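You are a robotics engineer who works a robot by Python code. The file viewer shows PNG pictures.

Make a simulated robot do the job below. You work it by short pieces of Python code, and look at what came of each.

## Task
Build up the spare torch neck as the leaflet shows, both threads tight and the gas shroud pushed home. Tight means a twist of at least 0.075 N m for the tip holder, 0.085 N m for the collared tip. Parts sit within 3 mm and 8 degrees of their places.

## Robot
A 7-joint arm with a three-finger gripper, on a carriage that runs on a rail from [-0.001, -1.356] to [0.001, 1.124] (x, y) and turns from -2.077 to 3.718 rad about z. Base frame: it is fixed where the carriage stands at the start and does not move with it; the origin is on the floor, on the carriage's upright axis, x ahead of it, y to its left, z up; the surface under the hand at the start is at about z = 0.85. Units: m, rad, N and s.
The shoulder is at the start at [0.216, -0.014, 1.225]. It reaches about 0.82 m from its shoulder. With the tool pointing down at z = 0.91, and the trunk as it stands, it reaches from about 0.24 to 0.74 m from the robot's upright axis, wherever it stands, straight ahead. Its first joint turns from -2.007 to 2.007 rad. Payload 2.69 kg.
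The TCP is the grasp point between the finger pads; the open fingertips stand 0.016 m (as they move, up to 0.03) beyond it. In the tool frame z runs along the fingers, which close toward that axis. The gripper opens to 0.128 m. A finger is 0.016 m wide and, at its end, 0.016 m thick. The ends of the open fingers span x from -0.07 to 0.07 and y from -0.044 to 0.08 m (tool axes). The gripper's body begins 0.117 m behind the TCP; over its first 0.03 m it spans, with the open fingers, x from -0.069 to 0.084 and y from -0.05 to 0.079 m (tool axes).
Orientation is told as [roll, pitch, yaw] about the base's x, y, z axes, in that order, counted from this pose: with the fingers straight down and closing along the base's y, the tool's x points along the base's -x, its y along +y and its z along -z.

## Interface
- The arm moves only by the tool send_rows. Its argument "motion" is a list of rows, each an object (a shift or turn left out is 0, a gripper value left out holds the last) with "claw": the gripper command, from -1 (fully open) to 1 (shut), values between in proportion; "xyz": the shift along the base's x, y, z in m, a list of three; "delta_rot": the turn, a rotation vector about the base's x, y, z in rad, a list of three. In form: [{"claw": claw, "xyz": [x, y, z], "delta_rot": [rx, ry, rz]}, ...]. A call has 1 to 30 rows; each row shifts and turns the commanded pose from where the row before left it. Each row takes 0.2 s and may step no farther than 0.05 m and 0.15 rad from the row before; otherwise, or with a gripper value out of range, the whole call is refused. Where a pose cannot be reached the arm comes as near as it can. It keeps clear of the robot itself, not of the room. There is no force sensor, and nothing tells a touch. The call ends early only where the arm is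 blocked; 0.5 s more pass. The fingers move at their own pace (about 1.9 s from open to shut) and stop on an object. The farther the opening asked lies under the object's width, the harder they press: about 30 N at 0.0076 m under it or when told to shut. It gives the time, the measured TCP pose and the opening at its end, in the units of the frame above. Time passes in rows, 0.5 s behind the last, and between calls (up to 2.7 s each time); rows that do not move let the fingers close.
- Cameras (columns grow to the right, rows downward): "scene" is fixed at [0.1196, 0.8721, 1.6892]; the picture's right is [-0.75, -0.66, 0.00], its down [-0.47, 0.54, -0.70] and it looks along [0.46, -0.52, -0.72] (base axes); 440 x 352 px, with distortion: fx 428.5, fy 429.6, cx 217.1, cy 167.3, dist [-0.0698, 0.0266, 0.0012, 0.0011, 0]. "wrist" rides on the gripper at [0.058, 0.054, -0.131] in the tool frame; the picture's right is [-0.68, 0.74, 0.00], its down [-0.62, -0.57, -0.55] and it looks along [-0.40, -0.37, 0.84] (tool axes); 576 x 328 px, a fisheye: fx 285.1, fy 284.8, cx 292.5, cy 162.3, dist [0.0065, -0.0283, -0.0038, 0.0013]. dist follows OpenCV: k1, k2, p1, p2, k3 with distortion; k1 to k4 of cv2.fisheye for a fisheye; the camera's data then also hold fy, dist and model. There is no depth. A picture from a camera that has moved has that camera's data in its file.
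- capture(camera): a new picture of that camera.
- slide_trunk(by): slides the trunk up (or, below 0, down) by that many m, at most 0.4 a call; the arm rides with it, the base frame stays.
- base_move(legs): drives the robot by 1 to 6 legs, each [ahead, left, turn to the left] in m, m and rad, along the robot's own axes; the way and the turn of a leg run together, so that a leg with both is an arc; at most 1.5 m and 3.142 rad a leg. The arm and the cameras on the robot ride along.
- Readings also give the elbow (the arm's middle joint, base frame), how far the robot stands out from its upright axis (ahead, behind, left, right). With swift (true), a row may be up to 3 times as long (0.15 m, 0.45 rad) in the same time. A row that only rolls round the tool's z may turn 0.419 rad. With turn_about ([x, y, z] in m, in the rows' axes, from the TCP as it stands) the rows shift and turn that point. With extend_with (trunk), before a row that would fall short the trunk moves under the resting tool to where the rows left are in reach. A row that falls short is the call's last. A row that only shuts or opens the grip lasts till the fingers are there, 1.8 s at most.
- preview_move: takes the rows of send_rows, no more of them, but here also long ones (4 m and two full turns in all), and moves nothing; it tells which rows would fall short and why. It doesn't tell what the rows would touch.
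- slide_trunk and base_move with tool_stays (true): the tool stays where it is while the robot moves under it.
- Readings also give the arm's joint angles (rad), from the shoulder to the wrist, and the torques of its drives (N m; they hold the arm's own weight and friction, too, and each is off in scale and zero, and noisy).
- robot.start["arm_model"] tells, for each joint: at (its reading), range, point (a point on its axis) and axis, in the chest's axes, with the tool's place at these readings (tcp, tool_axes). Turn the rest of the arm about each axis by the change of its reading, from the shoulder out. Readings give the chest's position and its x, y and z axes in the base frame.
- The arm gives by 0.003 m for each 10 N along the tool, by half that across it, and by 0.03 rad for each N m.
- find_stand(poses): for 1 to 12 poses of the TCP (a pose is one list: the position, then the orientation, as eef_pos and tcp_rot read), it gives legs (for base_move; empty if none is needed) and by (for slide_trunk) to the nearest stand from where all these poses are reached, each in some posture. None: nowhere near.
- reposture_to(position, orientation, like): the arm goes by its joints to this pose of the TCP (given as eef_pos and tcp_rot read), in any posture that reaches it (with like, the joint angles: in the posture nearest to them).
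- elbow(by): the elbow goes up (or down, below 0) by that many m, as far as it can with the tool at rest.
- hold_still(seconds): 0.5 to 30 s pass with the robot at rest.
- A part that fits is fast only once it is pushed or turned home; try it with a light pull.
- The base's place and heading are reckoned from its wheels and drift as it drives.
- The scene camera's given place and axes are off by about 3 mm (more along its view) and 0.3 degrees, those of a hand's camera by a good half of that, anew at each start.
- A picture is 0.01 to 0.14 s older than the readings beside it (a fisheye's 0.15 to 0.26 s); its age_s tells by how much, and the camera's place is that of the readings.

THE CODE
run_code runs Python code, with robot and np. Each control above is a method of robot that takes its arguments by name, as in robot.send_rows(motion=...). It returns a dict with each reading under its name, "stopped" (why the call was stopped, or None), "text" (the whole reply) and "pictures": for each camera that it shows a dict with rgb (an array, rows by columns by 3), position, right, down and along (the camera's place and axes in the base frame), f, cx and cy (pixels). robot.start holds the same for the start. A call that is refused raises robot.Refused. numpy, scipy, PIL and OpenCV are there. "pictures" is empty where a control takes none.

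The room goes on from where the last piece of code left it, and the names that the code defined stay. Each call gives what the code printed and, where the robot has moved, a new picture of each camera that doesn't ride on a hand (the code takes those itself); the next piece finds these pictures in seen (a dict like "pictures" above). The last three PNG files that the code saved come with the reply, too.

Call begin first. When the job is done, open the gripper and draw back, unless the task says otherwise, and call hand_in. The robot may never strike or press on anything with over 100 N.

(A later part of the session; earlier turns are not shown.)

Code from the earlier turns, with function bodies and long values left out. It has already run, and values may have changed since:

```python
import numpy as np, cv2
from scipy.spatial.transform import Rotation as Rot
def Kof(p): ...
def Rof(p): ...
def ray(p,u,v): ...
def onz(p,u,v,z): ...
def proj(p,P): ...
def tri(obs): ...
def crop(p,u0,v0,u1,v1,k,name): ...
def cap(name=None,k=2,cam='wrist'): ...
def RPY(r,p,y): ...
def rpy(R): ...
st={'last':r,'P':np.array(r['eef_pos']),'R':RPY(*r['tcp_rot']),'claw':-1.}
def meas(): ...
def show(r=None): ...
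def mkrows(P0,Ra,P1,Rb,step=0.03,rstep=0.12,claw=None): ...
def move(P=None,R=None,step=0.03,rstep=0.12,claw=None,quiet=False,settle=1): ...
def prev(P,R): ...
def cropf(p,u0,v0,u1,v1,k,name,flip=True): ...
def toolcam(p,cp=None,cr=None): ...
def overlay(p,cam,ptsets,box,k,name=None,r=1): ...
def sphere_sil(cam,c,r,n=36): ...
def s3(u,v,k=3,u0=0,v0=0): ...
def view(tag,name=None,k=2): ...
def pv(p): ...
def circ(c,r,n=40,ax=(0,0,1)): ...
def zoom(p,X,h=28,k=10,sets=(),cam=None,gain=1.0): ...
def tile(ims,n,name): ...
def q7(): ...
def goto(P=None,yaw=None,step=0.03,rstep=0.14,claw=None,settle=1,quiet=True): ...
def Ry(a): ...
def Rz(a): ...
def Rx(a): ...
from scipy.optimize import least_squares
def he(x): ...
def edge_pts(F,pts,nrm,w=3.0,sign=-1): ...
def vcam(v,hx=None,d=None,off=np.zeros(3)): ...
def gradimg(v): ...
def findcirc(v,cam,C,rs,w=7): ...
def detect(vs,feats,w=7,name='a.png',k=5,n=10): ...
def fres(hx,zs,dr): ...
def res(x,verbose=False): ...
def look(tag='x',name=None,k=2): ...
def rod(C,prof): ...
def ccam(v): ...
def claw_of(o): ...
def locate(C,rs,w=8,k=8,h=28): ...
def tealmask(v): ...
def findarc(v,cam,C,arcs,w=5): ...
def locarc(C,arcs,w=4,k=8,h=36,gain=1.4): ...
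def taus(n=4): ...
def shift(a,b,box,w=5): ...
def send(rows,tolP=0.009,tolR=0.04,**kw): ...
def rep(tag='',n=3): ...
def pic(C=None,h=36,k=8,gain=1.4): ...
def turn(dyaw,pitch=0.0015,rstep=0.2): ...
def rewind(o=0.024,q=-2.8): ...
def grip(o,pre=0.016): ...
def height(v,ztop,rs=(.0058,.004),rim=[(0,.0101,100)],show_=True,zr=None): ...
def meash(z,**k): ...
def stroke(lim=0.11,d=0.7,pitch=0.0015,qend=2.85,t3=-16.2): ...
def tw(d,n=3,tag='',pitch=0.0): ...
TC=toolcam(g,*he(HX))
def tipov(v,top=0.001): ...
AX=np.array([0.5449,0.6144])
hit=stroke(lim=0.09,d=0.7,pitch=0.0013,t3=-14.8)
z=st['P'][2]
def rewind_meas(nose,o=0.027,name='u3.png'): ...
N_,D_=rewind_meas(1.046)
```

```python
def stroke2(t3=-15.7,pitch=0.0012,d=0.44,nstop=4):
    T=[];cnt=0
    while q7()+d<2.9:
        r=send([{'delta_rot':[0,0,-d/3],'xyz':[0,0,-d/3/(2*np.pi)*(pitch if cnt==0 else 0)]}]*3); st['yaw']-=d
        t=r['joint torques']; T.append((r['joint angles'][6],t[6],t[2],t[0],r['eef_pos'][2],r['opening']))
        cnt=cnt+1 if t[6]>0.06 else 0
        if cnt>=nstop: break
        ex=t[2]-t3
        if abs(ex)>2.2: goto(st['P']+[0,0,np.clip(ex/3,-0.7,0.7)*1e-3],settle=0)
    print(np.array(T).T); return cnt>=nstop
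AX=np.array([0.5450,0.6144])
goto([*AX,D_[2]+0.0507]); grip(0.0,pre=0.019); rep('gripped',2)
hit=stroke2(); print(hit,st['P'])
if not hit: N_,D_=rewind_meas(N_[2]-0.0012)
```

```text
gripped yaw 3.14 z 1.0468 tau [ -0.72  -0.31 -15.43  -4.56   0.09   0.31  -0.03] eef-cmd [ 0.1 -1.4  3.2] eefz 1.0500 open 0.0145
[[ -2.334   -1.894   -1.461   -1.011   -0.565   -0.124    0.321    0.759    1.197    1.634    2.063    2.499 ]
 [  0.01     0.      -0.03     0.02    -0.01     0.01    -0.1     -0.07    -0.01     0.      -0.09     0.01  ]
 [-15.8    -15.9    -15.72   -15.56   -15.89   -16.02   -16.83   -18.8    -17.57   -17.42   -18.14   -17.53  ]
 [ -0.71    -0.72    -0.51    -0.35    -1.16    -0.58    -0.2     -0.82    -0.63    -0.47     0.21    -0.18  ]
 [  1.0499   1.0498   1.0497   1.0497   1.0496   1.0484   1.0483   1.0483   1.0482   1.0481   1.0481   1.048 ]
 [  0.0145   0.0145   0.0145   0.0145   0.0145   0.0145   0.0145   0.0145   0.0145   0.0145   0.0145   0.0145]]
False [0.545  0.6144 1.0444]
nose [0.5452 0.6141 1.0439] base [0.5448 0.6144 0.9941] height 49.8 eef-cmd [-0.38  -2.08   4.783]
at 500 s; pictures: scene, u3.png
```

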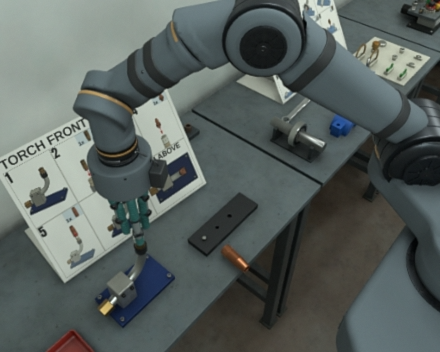

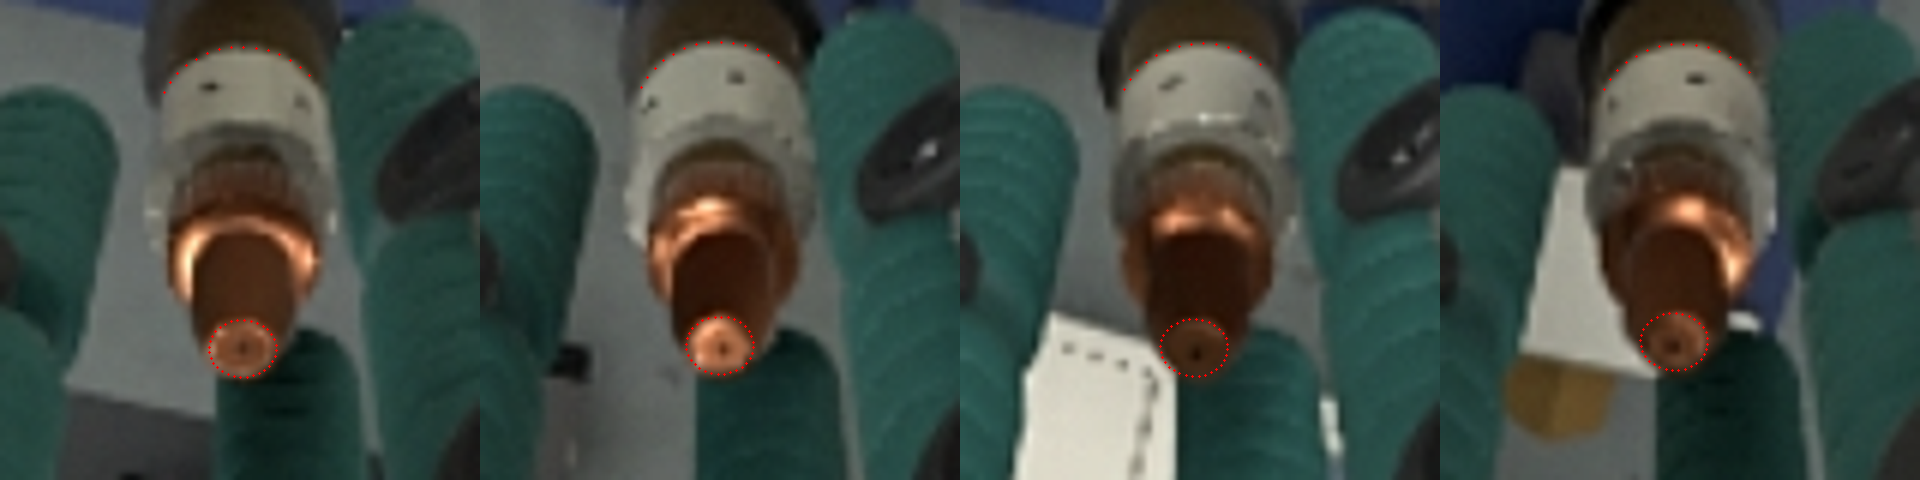

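```python
for k in range(2):
    goto([*AX,D_[2]+0.0507]); grip(0.0,pre=0.019); rep('gripped',2)
    hit=stroke2(); print(hit,st['P'])
    if hit: break
    N_,D_=rewind_meas(N_[2]-0.0015)
```

```text
gripped yaw 3.16 z 1.0448 tau [  0.04   0.12 -15.39  -3.98  -0.14   0.53  -0.04] eef-cmd [ 0.8 -1.   5. ] eefz 1.0498 open 0.0146
[[ -2.342   -1.904   -1.468   -1.026   -0.583   -0.148    0.29     0.73     1.169    1.606    2.039    2.471 ]
 [ -0.02    -0.01    -0.02    -0.02     0.02     0.       0.02    -0.07     0.      -0.01    -0.09     0.01  ]
 [-15.92   -16.26   -16.25   -16.37   -15.81   -16.16   -16.16   -17.39   -17.43   -18.93   -17.59   -17.36  ]
 [ -0.69    -0.83    -0.3     -0.25    -0.02    -0.17    -0.2     -0.38    -0.51    -0.4     -0.11    -0.73  ]
 [  1.0497   1.0496   1.0495   1.0495   1.0494   1.0493   1.0492   1.0491   1.0485   1.0485   1.0484   1.0483]
 [  0.0146   0.0146   0.0146   0.0146   0.0146   0.0146   0.0146   0.0146   0.0146   0.0146   0.0146   0.0146]]
False [0.545  0.6144 1.0431]
nose [0.5449 0.6145 1.0427] base [0.5447 0.6147 0.9944] height 48.2 eef-cmd [ 0.66   -1.88    5.5869]
gripped yaw 3.14 z 1.0451 tau [ -0.64  -0.32 -15.62  -4.65   0.09   0.18  -0.02] eef-cmd [ 0.2 -1.5  6.8] eefz 1.0519 open 0.0147
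[[ -2.344   -1.897   -1.454   -1.011   -0.569   -0.129    0.309    0.747    1.183    1.625    2.058    2.491 ]
 [ -0.01     0.02    -0.01     0.      -0.01    -0.02     0.      -0.08     0.02     0.01    -0.02    -0.01  ]
 [-15.62   -15.75   -15.6    -15.42   -15.76   -15.91   -17.2    -17.18   -18.59   -17.49   -16.97   -17.06  ]
 [ -0.4     -0.74    -0.55    -0.93    -0.55    -0.31    -0.73    -0.49    -0.61    -0.07    -0.7     -0.71  ]
 [  1.0518   1.0517   1.0516   1.0491   1.0491   1.049    1.0489   1.0488   1.0487   1.0487   1.0486   1.0502]
 [  0.0147   0.0147   0.0147   0.0147   0.0147   0.0147   0.0147   0.0147   0.0147   0.0147   0.0147   0.0147]]
False [0.545  0.6144 1.0434]
nose [0.5451 0.6147 1.0398] base [0.5448 0.6149 0.9925] height 47.2 eef-cmd [ 0.32   -1.2     6.9852]
at 548 s; pictures: scene, u3.png
```

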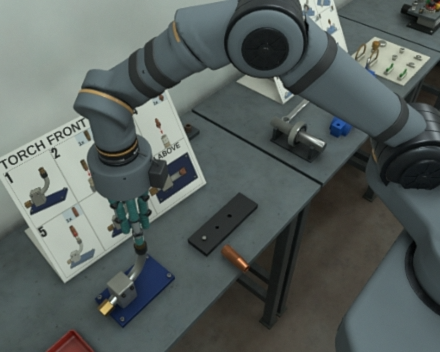

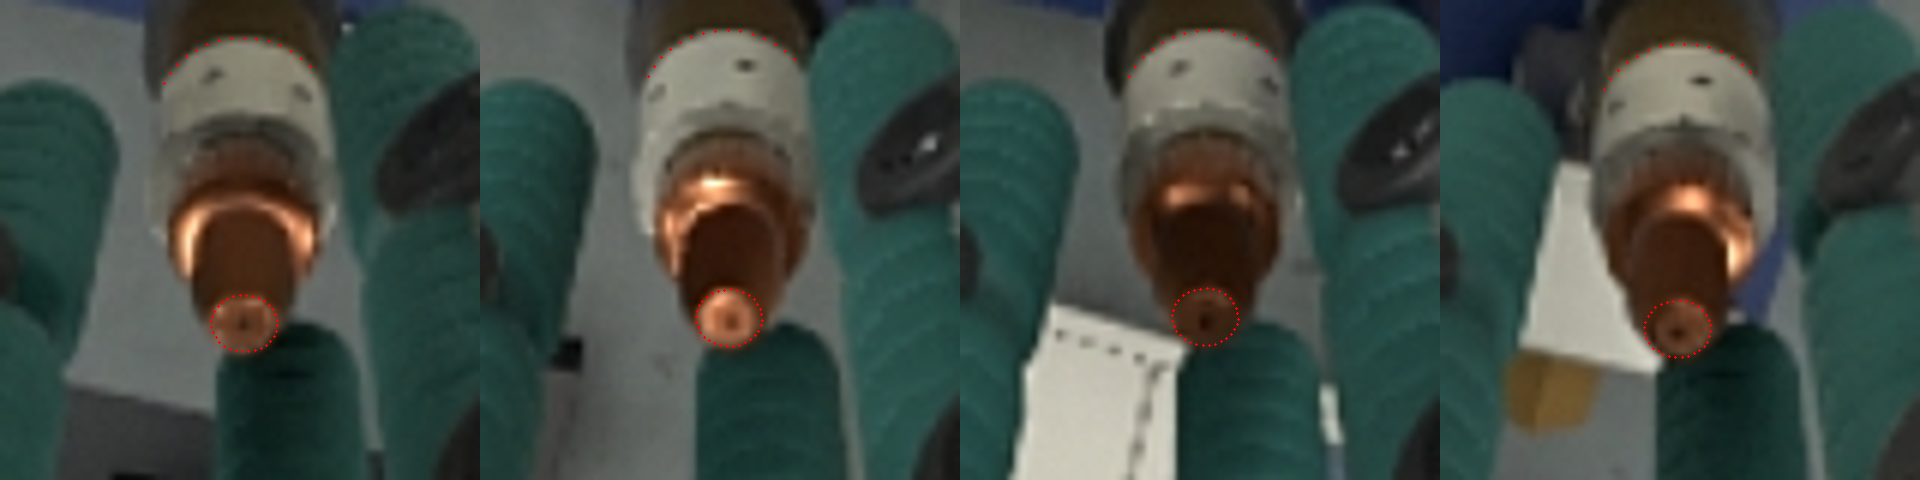

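```python
def reanchor(dz):
    st['P'][2]+=dz; N_[2]+=dz; D_[2]+=dz
reanchor(0.004)
for k in range(2):
    goto([*AX,D_[2]+0.0505]); grip(0.0,pre=0.019); rep('gripped',2)
    hit=stroke2(); print(hit,st['P'])
    if hit: break
    N_,D_=rewind_meas(N_[2]-0.0015)
if hit: tile([pic([*AX,1.02])],1,'u4.png')
```

```text
gripped yaw 3.14 z 1.0470 tau [ -0.98  -0.4  -15.86  -4.98   0.16   0.07  -0.02] eef-cmd [ 0.4 -1.8  2.3] eefz 1.0493 open 0.0148
[[ -2.332   -1.89    -1.449   -1.007   -0.571   -0.127    0.307    0.747    1.18     1.614    2.056    2.487 ]
 [  0.      -0.01    -0.01    -0.02    -0.07    -0.06    -0.07    -0.03     0.02     0.11     0.01     0.07  ]
 [-15.64   -16.08   -16.11   -16.04   -17.16   -17.6    -17.28   -18.66   -18.14   -14.52   -15.16   -15.61  ]
 [ -0.78    -0.23    -0.41    -0.42    -0.35    -0.76     0.04    -0.28    -0.04    -0.45     0.12     0.22  ]
 [  1.0492   1.0491   1.049    1.0489   1.0488   1.0488   1.0498   1.0498   1.0505   1.0502   1.0502   1.0499]
 [  0.0148   0.0148   0.0148   0.0148   0.0148   0.0148   0.0148   0.0148   0.0148   0.0148   0.0144   0.0144]]
False [0.545  0.6144 1.0447]
nose [0.5451 0.6143 1.0422] base [0.5449 0.6145 0.995 ] height 47.2 eef-cmd [ 0.66   -1.16    2.8869]
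gripped yaw 3.13 z 1.0455 tau [ -0.54  -0.18 -15.42  -4.55   0.04   0.24  -0.02] eef-cmd [ 1.  -1.1  1.6] eefz 1.0471 open 0.0147
[[ -2.332   -1.899   -1.457   -1.018   -0.578   -0.133    0.305    0.744    1.189    1.621    2.066    2.492 ]
 [  0.08    -0.01     0.11     0.05     0.05     0.06     0.09     0.07     0.06     0.14     0.06    -0.01  ]
 [-15.64   -16.59   -16.81   -16.72   -14.17   -15.81   -15.88   -15.93   -15.68   -15.31   -15.45   -15.76  ]
 [ -0.47    -0.18    -0.42    -0.29    -0.47     0.      -0.26    -0.27    -0.25    -0.21    -0.04    -0.03  ]
 [  1.0471   1.0472   1.0484   1.0488   1.0495   1.0491   1.0491   1.0491   1.0491   1.049    1.0503   1.0503]
 [  0.0145   0.015    0.015    0.0142   0.0142   0.0145   0.0144   0.0147   0.0147   0.0147   0.0144   0.0144]]
False [0.545  0.6144 1.0449]
nose [0.5452 0.6143 1.0417] base [0.545  0.6146 0.9948] height 46.9 eef-cmd [-0.04  -0.68   4.959]
at 596 s; pictures: scene, u3.png
```

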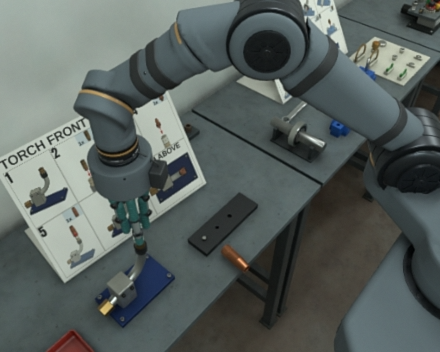

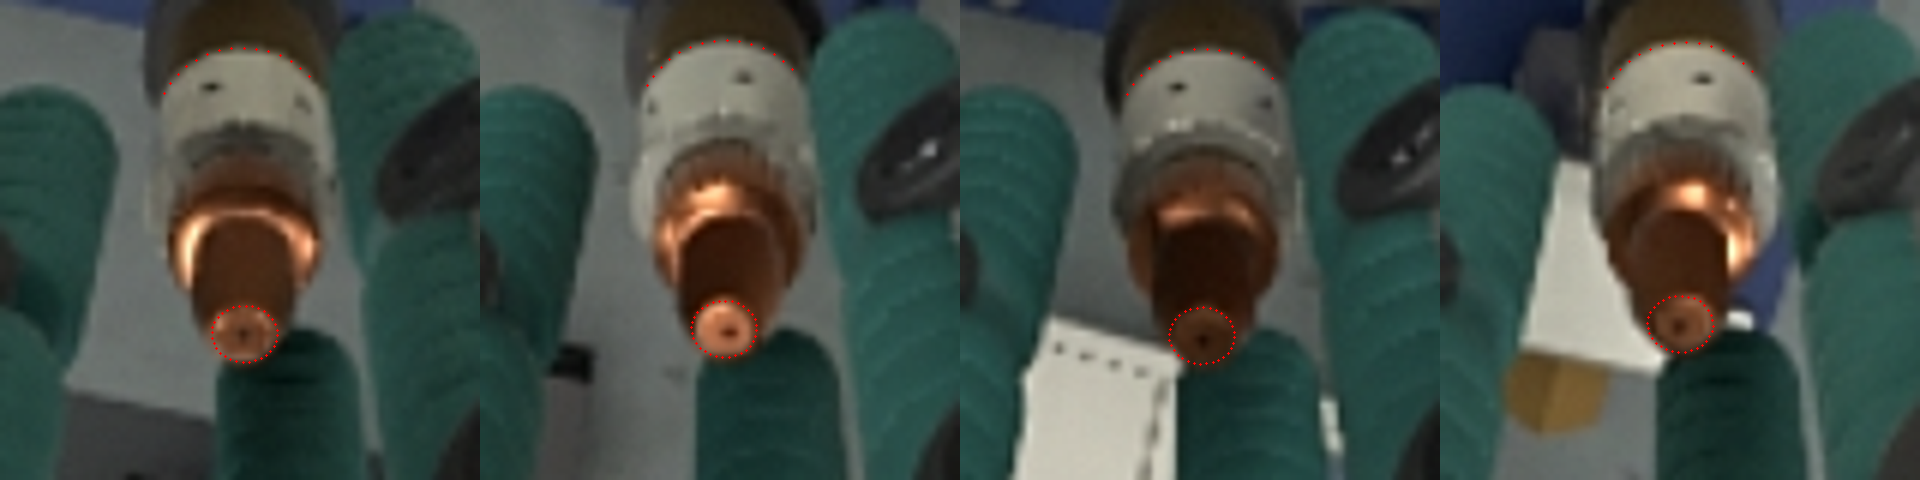

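```python
reanchor(0.002)
goto([*AX,D_[2]+0.0495]); t0,e0=rep('free')
F=[tw(-0.3,1,'free') for i in range(4)]
goto(None,st['yaw']+1.2)
grip(0.0,pre=0.019); rep('gripped',2)
ims=[pic([*AX,1.018])]
T=[tw(-0.3,1,'grip') for i in range(9)]
print('free',np.mean(F),'grip',np.mean(T))
ims.append(pic([*AX,1.018])); tile(ims,2,'u5.png')
```

```text
free yaw 3.12 z 1.0463 tau [ -0.43   0.06 -15.66  -4.89  -0.07  -0.03  -0.04] eef-cmd [ 0.6 -1.3  3.6] eefz 1.0499 open 0.0277
free d -0.3 q7 -2.475 yawerr -0.000 t7 [-0.01] mean -0.010 t3 -15.85 open 0.0277 z 1.0499
free d -0.3 q7 -2.173 yawerr 0.005 t7 [-0.07] mean -0.070 t3 -16.07 open 0.0277 z 1.049
free d -0.3 q7 -1.868 yawerr 0.002 t7 [-0.08] mean -0.080 t3 -15.71 open 0.0277 z 1.0492
free d -0.3 q7 -1.564 yawerr -0.002 t7 [-0.04] mean -0.040 t3 -16.02 open 0.0277 z 1.0491
gripped yaw 3.12 z 1.0463 tau [ -0.45  -0.08 -15.42  -4.49   0.01   0.27  -0.05] eef-cmd [ 0.9 -1.8  2.1] eefz 1.0484 open 0.0144
grip d -0.3 q7 -2.48 yawerr 0.006 t7 [0.14] mean 0.140 t3 -15.7 open 0.0144 z 1.0483
grip d -0.3 q7 -2.169 yawerr -0.000 t7 [0.04] mean 0.040 t3 -15.8 open 0.0146 z 1.0482
grip d -0.3 q7 -1.869 yawerr 0.004 t7 [0.09] mean 0.090 t3 -15.48 open 0.0146 z 1.0482
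grip d -0.3 q7 -1.576 yawerr 0.002 t7 [0.13] mean 0.130 t3 -15.34 open 0.0144 z 1.0482
grip d -0.3 q7 -1.269 yawerr 0.001 t7 [0.02] mean 0.020 t3 -15.8 open 0.0149 z 1.0482
grip d -0.3 q7 -0.967 yawerr 0.001 t7 [0.06] mean 0.060 t3 -15.65 open 0.0145 z 1.0482
grip d -0.3 q7 -0.668 yawerr 0.002 t7 [0.07] mean 0.070 t3 -15.52 open 0.0145 z 1.0482
grip d -0.3 q7 -0.367 yawerr 0.002 t7 [0.14] mean 0.140 t3 -15.77 open 0.0145 z 1.0482
grip d -0.3 q7 -0.058 yawerr -0.001 t7 [0.02] mean 0.020 t3 -16.0 open 0.0146 z 1.0481
free -0.05 grip 0.0788888888888889
at 614 s; pictures: scene, u5.png
```

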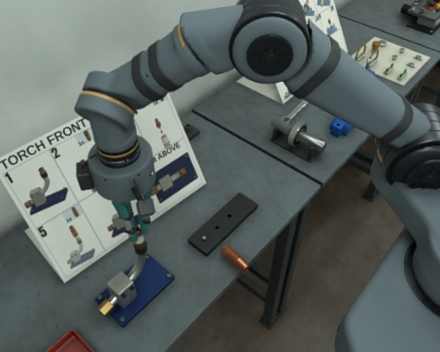

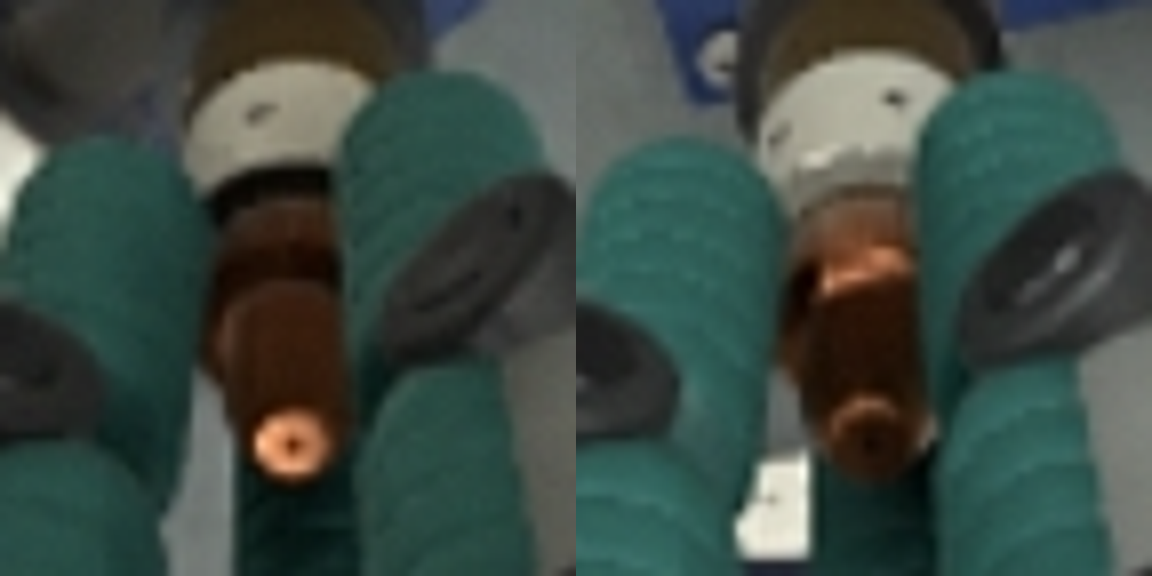

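```python
send([{'claw':claw_of(0.03)},{},{}])
goto([*AX,1.12],step=0.012)
goto([0.44,0.455,1.10],yaw=0.75,claw=claw_of(0.08))
goto([0.44,0.455,0.96],settle=2)
SV=[]
for yaw in [2.3,0.75,-0.8,-2.4]:
    goto(None,yaw,settle=2); SV.append(look())
print([ (v['eef']-v['cmdP']).round(4) for v in SV]); show()
Sc=np.array([0.437,0.452,0.86])
zs=[zoom(v,Sc,h=65,k=6,cam=ccam(v),gain=1.2) for v in SV]
print([tuple(map(int,z[1])) for z in zs]); tile([z[0] for z in zs],2,'s1.png')
```

```text
[array([ 0.0004, -0.0011,  0.003 ]), array([ 0.0005, -0.0023,  0.0012]), array([-0.0006, -0.0016,  0.0017]), array([-0.0003, -0.0015,  0.0013])]
t 627.1 pos [0.4397, 0.4535, 0.9613] rot [-0.004, -0.001, -2.401] open 0.0803 stopped None 
  q [0.963, -1.468, 0.627, 2.054, -0.129, 0.536, 2.766] tau [-0.96, 0.32, -12.34, -3.54, -0.15, 0.01, -0.08]
[(231, 23), (223, 23), (223, 29), (231, 29)]
at 627 s; pictures: scene, s1.png
```

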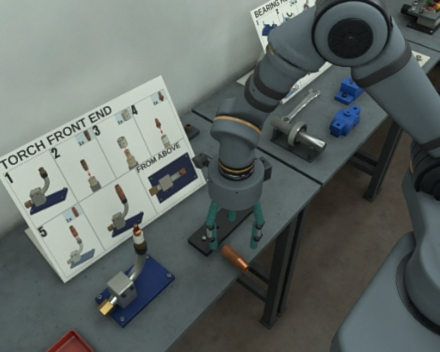

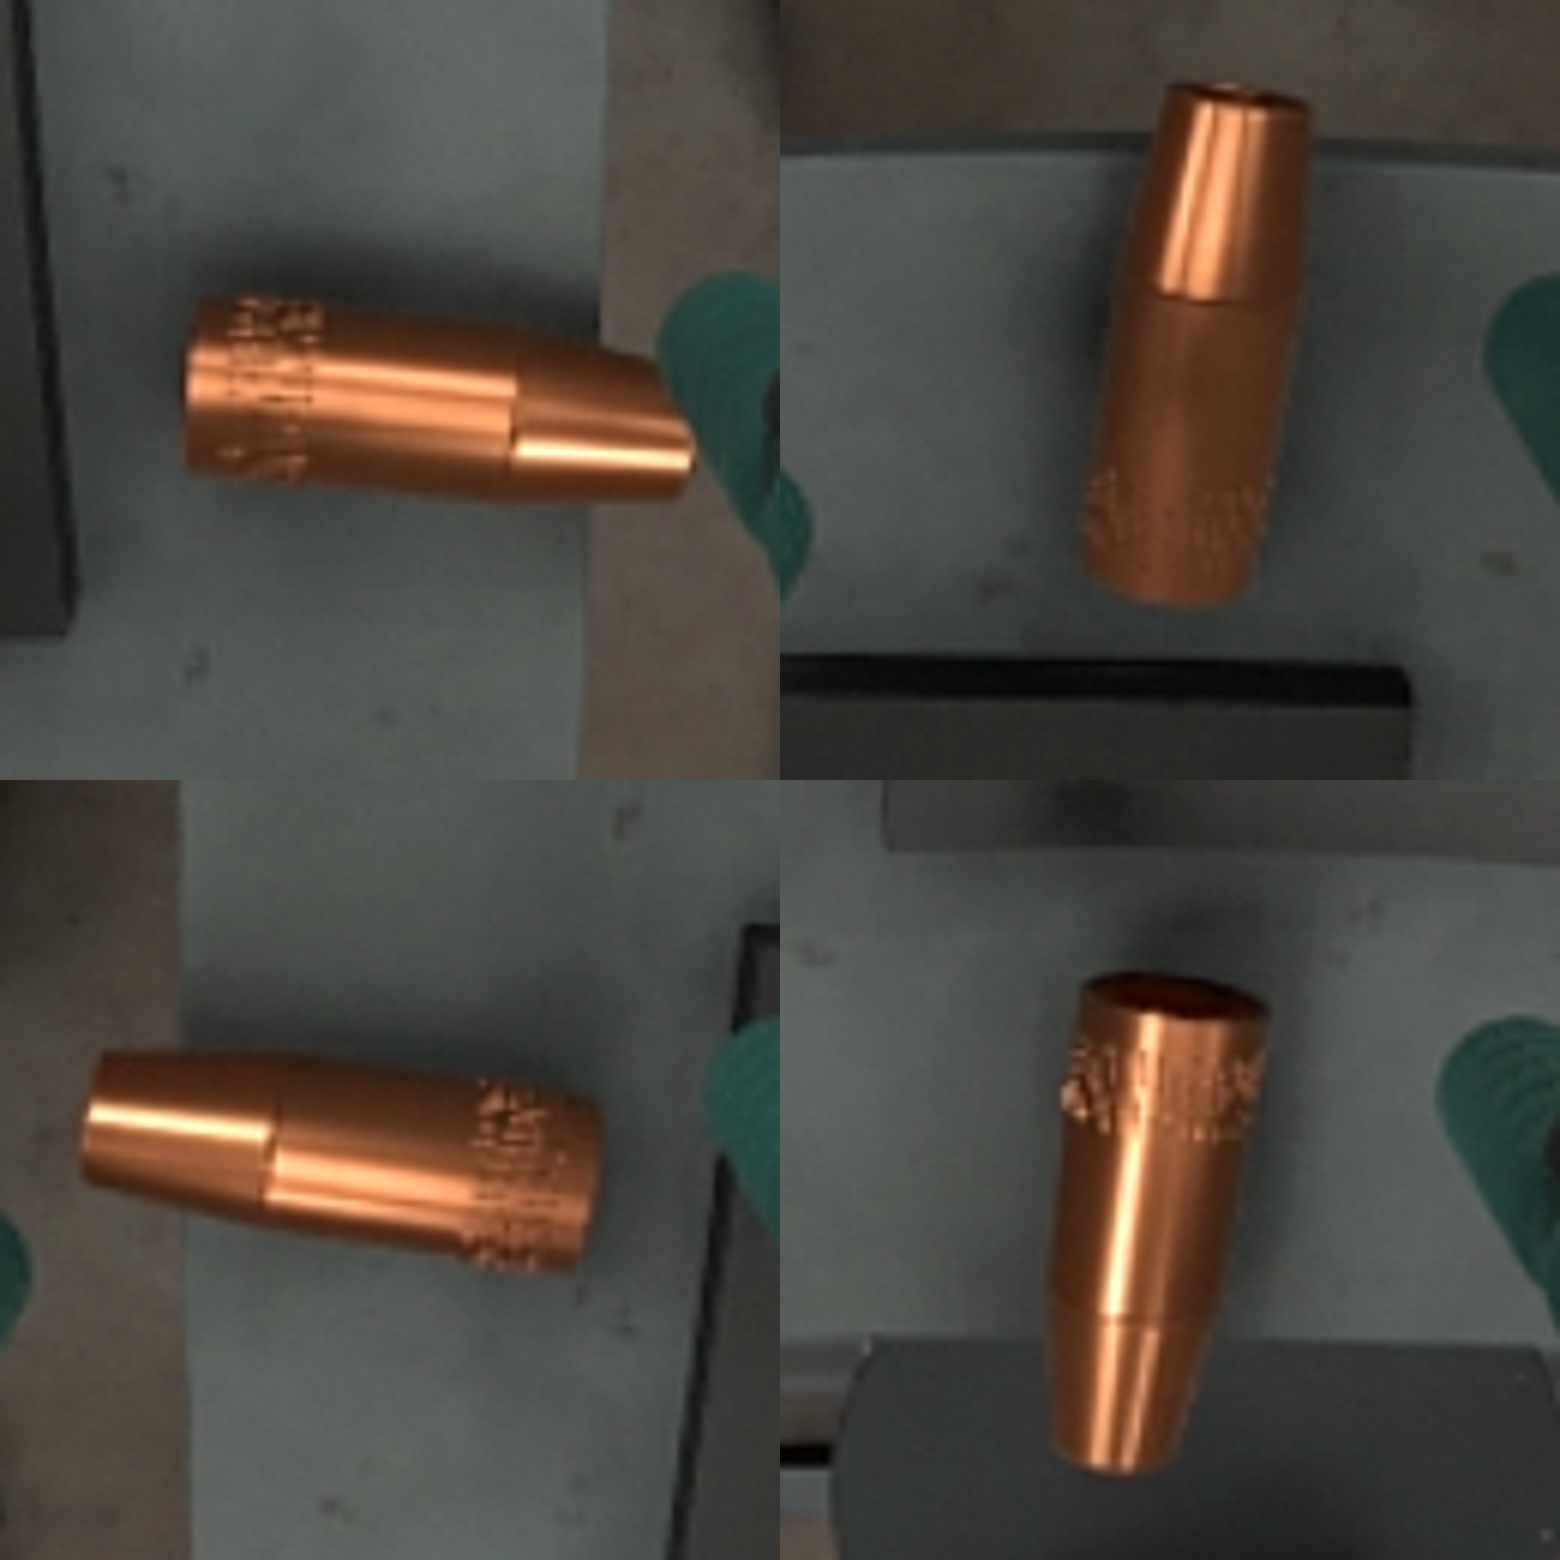

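```python
def copper_edges(v,box):
    a=v['rgb'].astype(np.float32); u0,v0,u1,v1=box; k=4
    A=cv2.resize(a[v0:v1,u0:u1],None,fx=k,fy=k,interpolation=cv2.INTER_CUBIC)
    f=(A[...,0]-0.5*A[...,1]-0.5*A[...,2])/(A[...,0]+20)
    m=(f>0.22).astype(np.uint8)
    m=cv2.morphologyEx(m,cv2.MORPH_OPEN,np.ones((3,3),np.uint8))
    cs_,_=cv2.findContours(m,cv2.RETR_EXTERNAL,cv2.CHAIN_APPROX_NONE); c=max(cs_,key=cv2.contourArea)[:,0].astype(float)
    c=(c+.5)/k-.5+[u0,v0]; tm=tealmask(v)
    return c[tm[np.round(c[:,1]).astype(int),np.round(c[:,0]).astype(int)]==0][::5]
def shroud_pts(B,a,dims,n=48):
    L,Lc,R_,r_=dims; a=np.array(a)/np.linalg.norm(a)
    e1=np.cross(a,[0.37,0.61,0.7]);e1/=np.linalg.norm(e1);e2=np.cross(a,e1);t=np.linspace(0,2*np.pi,n,endpoint=False);u=np.outer(np.cos(t),e1)+np.outer(np.sin(t),e2)
    return np.vstack([B+a*s_+u*rr for s_,rr in [(0,R_),(Lc,R_),(L,r_)]])
from scipy.spatial import ConvexHull
def sil_res(cam,pts,e):
    h=ConvexHull(proj(cam,pts)); return (e@h.equations[:,:2].T+h.equations[:,2]).max(1)
ES=[copper_edges(v,(z[1][0],z[1][1],z[1][0]+130,z[1][1]+130)) for v,z in zip(SV,zs)]
def f_(x):
    B=x[:3]*1e-3;a=[np.cos(x[3]),np.sin(x[3]),0]; pts=shroud_pts(B,a,x[4:8]*1e-3)
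    return np.concatenate([sil_res(ccam(v),pts,e) for v,e in zip(SV,ES)])
so=least_squares(f_,[470,448,860,np.pi-0.1,70,45,12,9],loss='soft_l1',f_scale=0.5,x_scale=[1,1,1,.02,1,1,1,1]);print(so.x,np.median(np.abs(so.fun)))
SB=so.x[:3]*1e-3;SA=np.array([np.cos(so.x[3]),np.sin(so.x[3]),0]);SD=so.x[4:8]*1e-3
tile([zoom(v,Sc,h=65,k=6,cam=ccam(v),gain=1.2,sets=[shroud_pts(SB,SA,SD)])[0] for v in SV],2,'s2.png')
print('edge',onz(ccam(SV[0]),231+590/6,23+520/6,0.848),'rack',onz(ccam(SV[1]),223+(1150-780)/6,23+660/6,0.848))
```

```text
[464.3678 450.7704 858.9749   3.0093  71.1093  42.9148  12.6841   9.6658] 0.410218016519309
edge [0.4059 0.4774 0.848 ] rack [0.4867 0.4482 0.848 ]
at 627 s; pictures: s2.png
```

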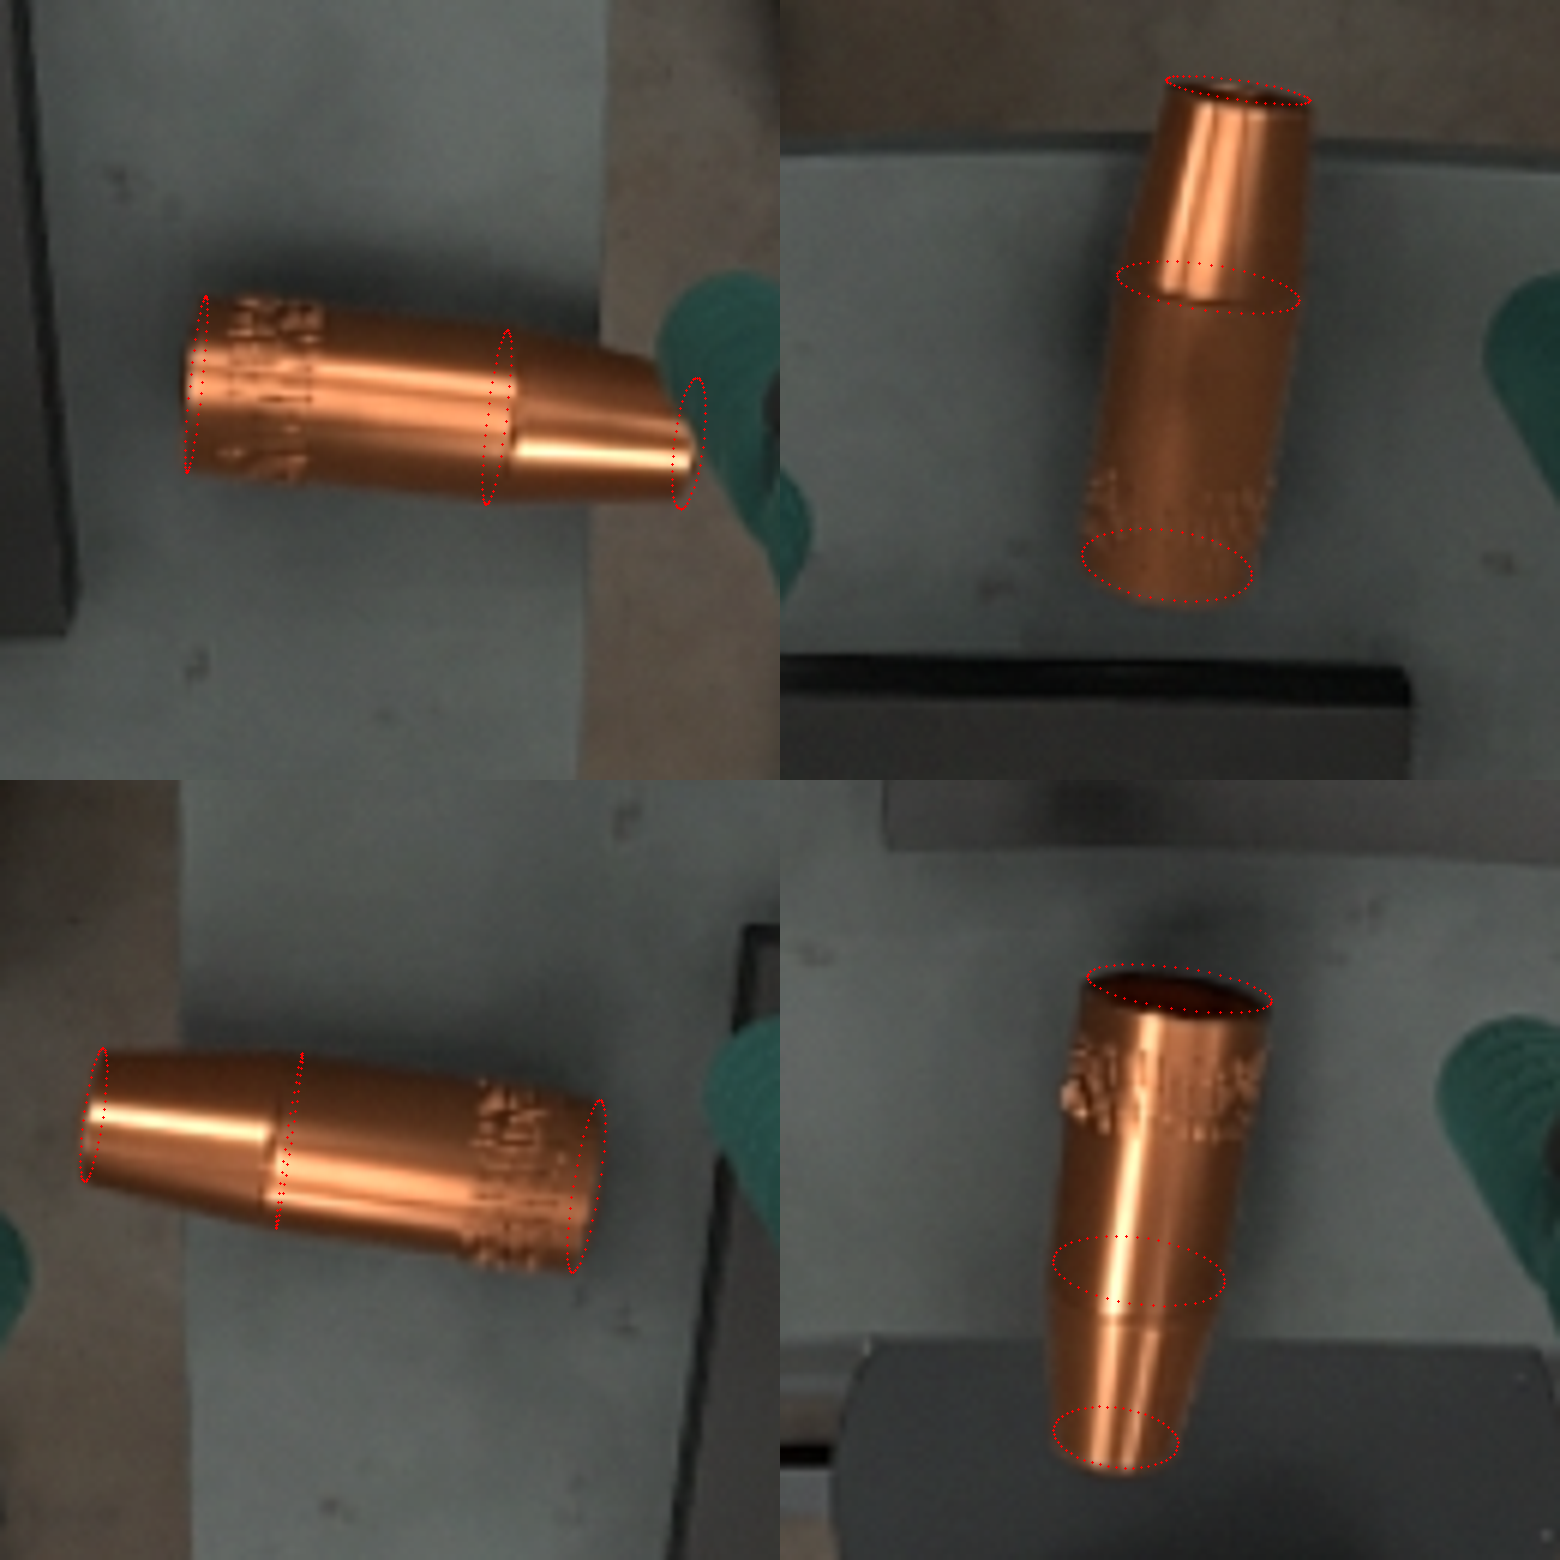

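```python
yawS=np.arctan2(SA[1],SA[0])-np.pi/2+np.radians(30)
nS=np.array([np.cos(yawS-np.radians(30)),np.sin(yawS-np.radians(30)),0])
GP=SB+SA*0.030-nS*0.0068
print(yawS,GP)
goto([GP[0],GP[1],0.95],yaw=yawS,claw=claw_of(0.056),quiet=False)
Rg=RPY(0,0,yawS)
def Rhor(phi):
    b=-SA; dy=(phi-np.pi)-np.arctan2(b[1],b[0])
    R1=Rz(dy)@Rg; f=np.array([np.cos(phi),np.sin(phi),0]); ax=np.cross([0,0,-1],f)
    return R1,Rot.from_rotvec(ax*np.pi/2).as_matrix()@R1,dy
for ph in [0,25,45,65,85]:
    phi=np.radians(ph); R1,R2,dy=Rhor(phi); f=np.array([np.cos(phi),np.sin(phi),0])
    A=np.array([0.48,0.50,1.12]); B=np.array([0.545,0.614,1.12])-f*0.02; C=B-[0,0,0.11]
    rows=mkrows(st['P'],st['R'],A,st['R'],.2,.5)+[{'delta_rot':[0,0,dy/6]}]*6+mkrows(A,R1,B,R2,.05,.2)+mkrows(B,R2,C,R2,.03,.5)
    print(ph,R2@Rg.T@(-SA),len(rows),robot.preview_move(motion=rows)['text'])
```

```text
1.9621126205822668 [0.4337 0.448  0.859 ]
t 634.5 pos [0.433, 0.4467, 0.9521] rot [-0.001, -0.003, 1.964] open 0.0563 stopped None 
  q [0.843, -1.33, 0.6, 2.196, -0.094, 0.398, -1.585] tau [-0.85, 0.26, -11.99, -2.8, -0.14, 0.08, 0.0]
0 [-0. -0. -1.] 19 would fall short: row 12, 13, 14, 15, 16, 17, 18, 19 (row 12: joint 2, 7 at its end (1 is at the shoulder); short by 0.005 m and 0.07 rad; another posture of the arm reaches the last pose; with extend_with the robot looks for a place from which the rows are in reach)
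25 [-0.  0. -1.] 19 would fall short: row 19 (row 19: the arm would meet the robot's body; short by 0.019 m and 0.0 rad; another posture of the arm reaches the last pose; with extend_with the robot looks for a place from which the rows are in reach)
45 [-0.  0. -1.] 19 every row is in reach
65 [-0. -0. -1.] 19 every row is in reach
85 [-0. -0. -1.] 19 every row is in reach
at 634 s; pictures: scene
```

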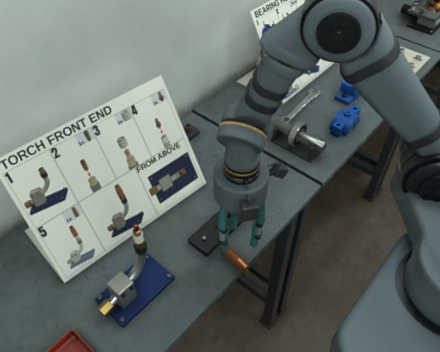

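```python
prev([GP[0],GP[1],0.879],Rg)
goto([GP[0],GP[1],0.905],step=0.012,settle=2)
def fit_lying(v,B,a):
    cam=ccam(v); u=proj(cam,shroud_pts(B,a,SD)); box=(int(u[:,0].min()-10),int(u[:,1].min()-10),int(u[:,0].max()+10),int(u[:,1].max()+10))
    e=copper_edges(v,box)
    f=lambda x: sil_res(cam,shroud_pts(np.array([x[0]*1e-3,x[1]*1e-3,B[2]]),[np.cos(x[2]),np.sin(x[2]),0],SD),e)
    so=least_squares(f,[B[0]*1e3,B[1]*1e3,np.arctan2(a[1],a[0])],loss='cauchy',f_scale=0.5,x_scale=[1,1,.02]); return so.x
v=look(); x=fit_lying(v,SB,SA); print(x,v['eef']-v['cmdP']); show()
im=zoom(v,SB+SA*.03,h=90,k=5,cam=ccam(v),gain=1.3,sets=[shroud_pts(SB,SA,SD)])[0]; tile([im],1,'s3.png')
```

```text
every row is in reach
[465.0182 450.7696   3.0159] [-0.0002 -0.0018  0.0015]
t 635.9 pos [0.4335, 0.4462, 0.9065] rot [-0.001, -0.003, 1.962] open 0.0563 stopped None 
  q [0.845, -1.332, 0.777, 2.18, -0.04, 0.211, -1.539] tau [-0.1, -0.29, -12.45, -1.65, 0.03, -0.08, -0.08]
at 636 s; pictures: scene, s3.png
```

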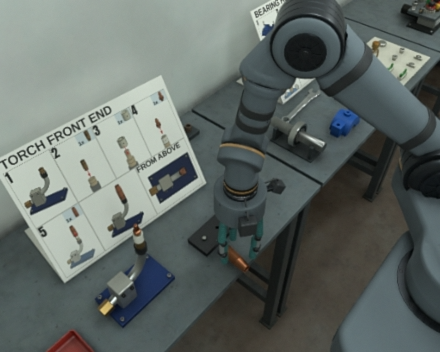

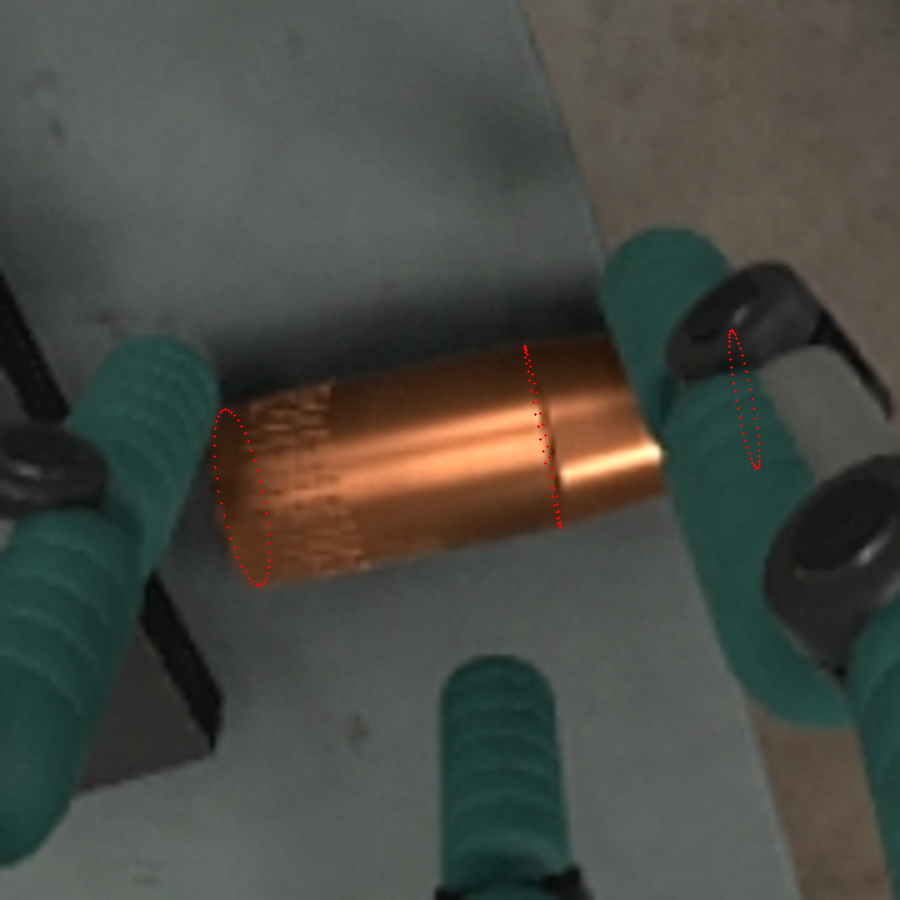

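```python
GP=GP+[0.0005,0,0]
goto([GP[0],GP[1],0.886],step=0.006,settle=1); t0,e0=rep('free')
for z in [0.882,0.880]:
    goto([GP[0],GP[1],z],step=0.002,settle=0); t,e=rep(n=2)
    if t[2]-t0[2]>0.7: print('contact'); goto(st['P']+[0,0,0.002]); break
def shim(v,B=None,a=None):
    return overlay(dict(v,rgb=np.clip(v['rgb']*1.4,0,255).astype(np.uint8)),TC,[] if B is None else [shroud_pts(B,a,SD)],(200,75,390,215),4)
v=look(); print(fit_lying(v,SB,SA)); ims=[shim(v)]
for o in [0.050,0.046,0.0425,0.039,0.0355]:
    send([{'claw':claw_of(o)},{}]); print(o,st['last']['opening'])
v=look(); print(fit_lying(v,SB,SA)); ims.append(shim(v))
send([{'claw':claw_of(0.028)},{},{}]); rep()
v=look(); print(fit_lying(v,SB,SA)); ims.append(shim(v))
tile(ims,2,'s4.png')
```

```text
free yaw 1.96 z 0.8860 tau [ -0.42   0.   -12.95  -1.64  -0.06   0.    -0.02] eef-cmd [ 0.2 -1.   1.3] eefz 0.8873 open 0.0563
 yaw 1.96 z 0.8820 tau [ -0.36   0.06 -12.94  -1.43  -0.06  -0.02  -0.03] eef-cmd [-1.1  0.   2. ] eefz 0.8840 open 0.0563
 yaw 1.96 z 0.8800 tau [ -0.38   0.   -13.1   -1.5   -0.06  -0.04  -0.02] eef-cmd [-0.6 -1.7  1.7] eefz 0.8817 open 0.0563
[465.5764 451.8789   3.0177]
0.05 0.0505
0.046 0.0468
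0.0425 0.0425
0.039 0.0392
0.0355 0.0376
[465.0118 452.3513   3.0342]
 yaw 1.96 z 0.8800 tau [ -0.37   0.07 -12.8   -1.51  -0.05   0.02  -0.04] eef-cmd [-0.5 -1.7  1.6] eefz 0.8816 open 0.0374
[464.8727 452.3732   3.0356]
at 646 s; pictures: scene, s4.png
```

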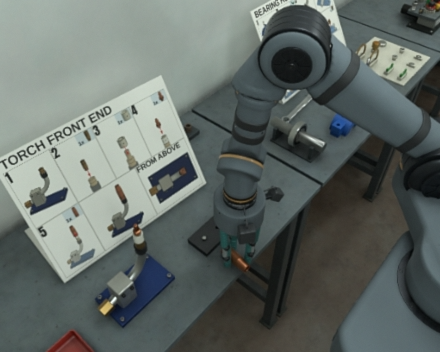

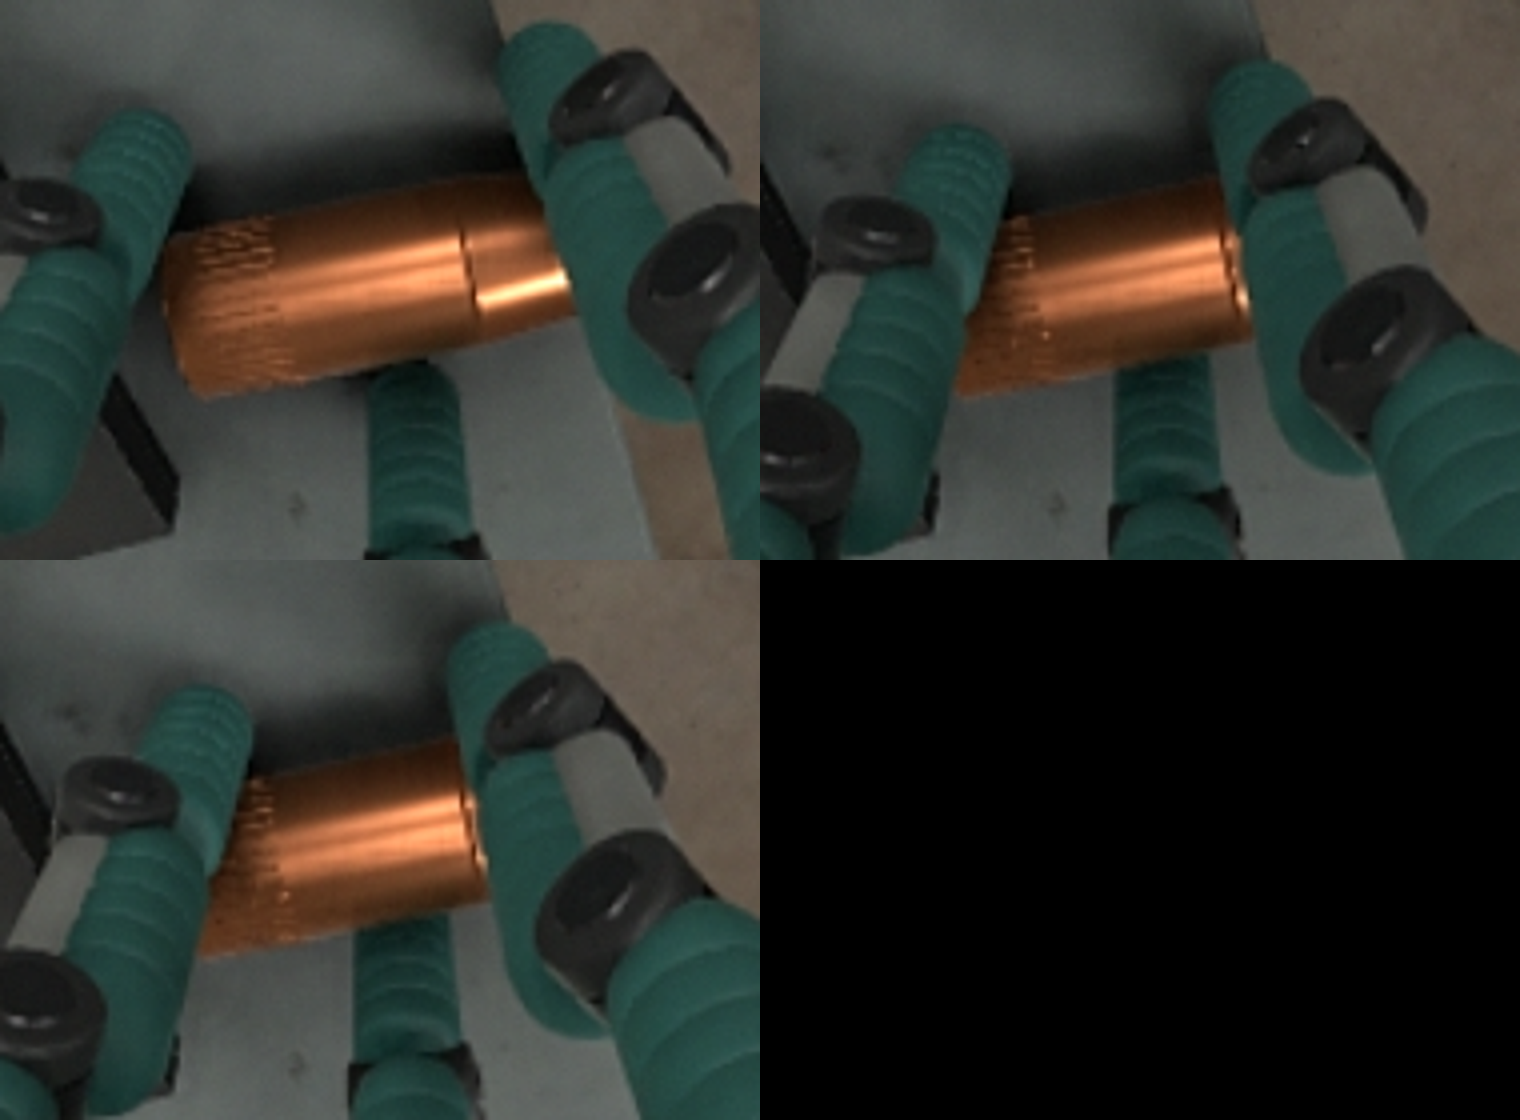

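```python
vgrip=look()
goto(st['P']+[0,0,0.004],step=0.002); v1=look(); print(shift(vgrip,v1,(268,128,316,165),4),st['last']['opening'])
goto(st['P']+[0.005,0,0.04],step=0.008,settle=2); v2=look(); print(shift(vgrip,v2,(268,128,316,165),4),st['last']['opening'])
nT=np.array([np.cos(np.radians(210)),np.sin(np.radians(210)),0]); aT0=Rg.T@SA; print(aT0,Rg.T@nS)
def held_pose(v,lat=0.0062,s0=0.030):
    e=copper_edges(v,(235,105,345,190))
    def mk(x):
        a=aT0+nT*x[1]+np.array([0,0,x[2]]);a/=np.linalg.norm(a); M=nT*lat+np.array([0,0,x[0]*1e-3]); return M-a*s0,a
    f=lambda x: np.r_[sil_res(TC,shroud_pts(*mk(x),SD),e),(x[1]+0.024)/0.005,x[2]/0.02]
    so=least_squares(f,[19,-0.024,0],loss='cauchy',f_scale=0.5,x_scale=[1,.02,.02]); print(so.x); return mk(so.x)
Bt,At=held_pose(v2); print(Bt,At)
tile([shim(v2,Bt,At)],1,'s5.png')
```

```text
(array([0., 0.]), 1.0) 0.0374
(array([ 0.   , -0.125]), 0.997) 0.0374
[-0.5    0.866  0.   ] [-0.866 -0.5    0.   ]
[17.8122 -0.0241 -0.0421]
[ 0.009  -0.0294  0.0191] [-0.4786  0.877  -0.0421]
at 649 s; pictures: scene, s5.png
```

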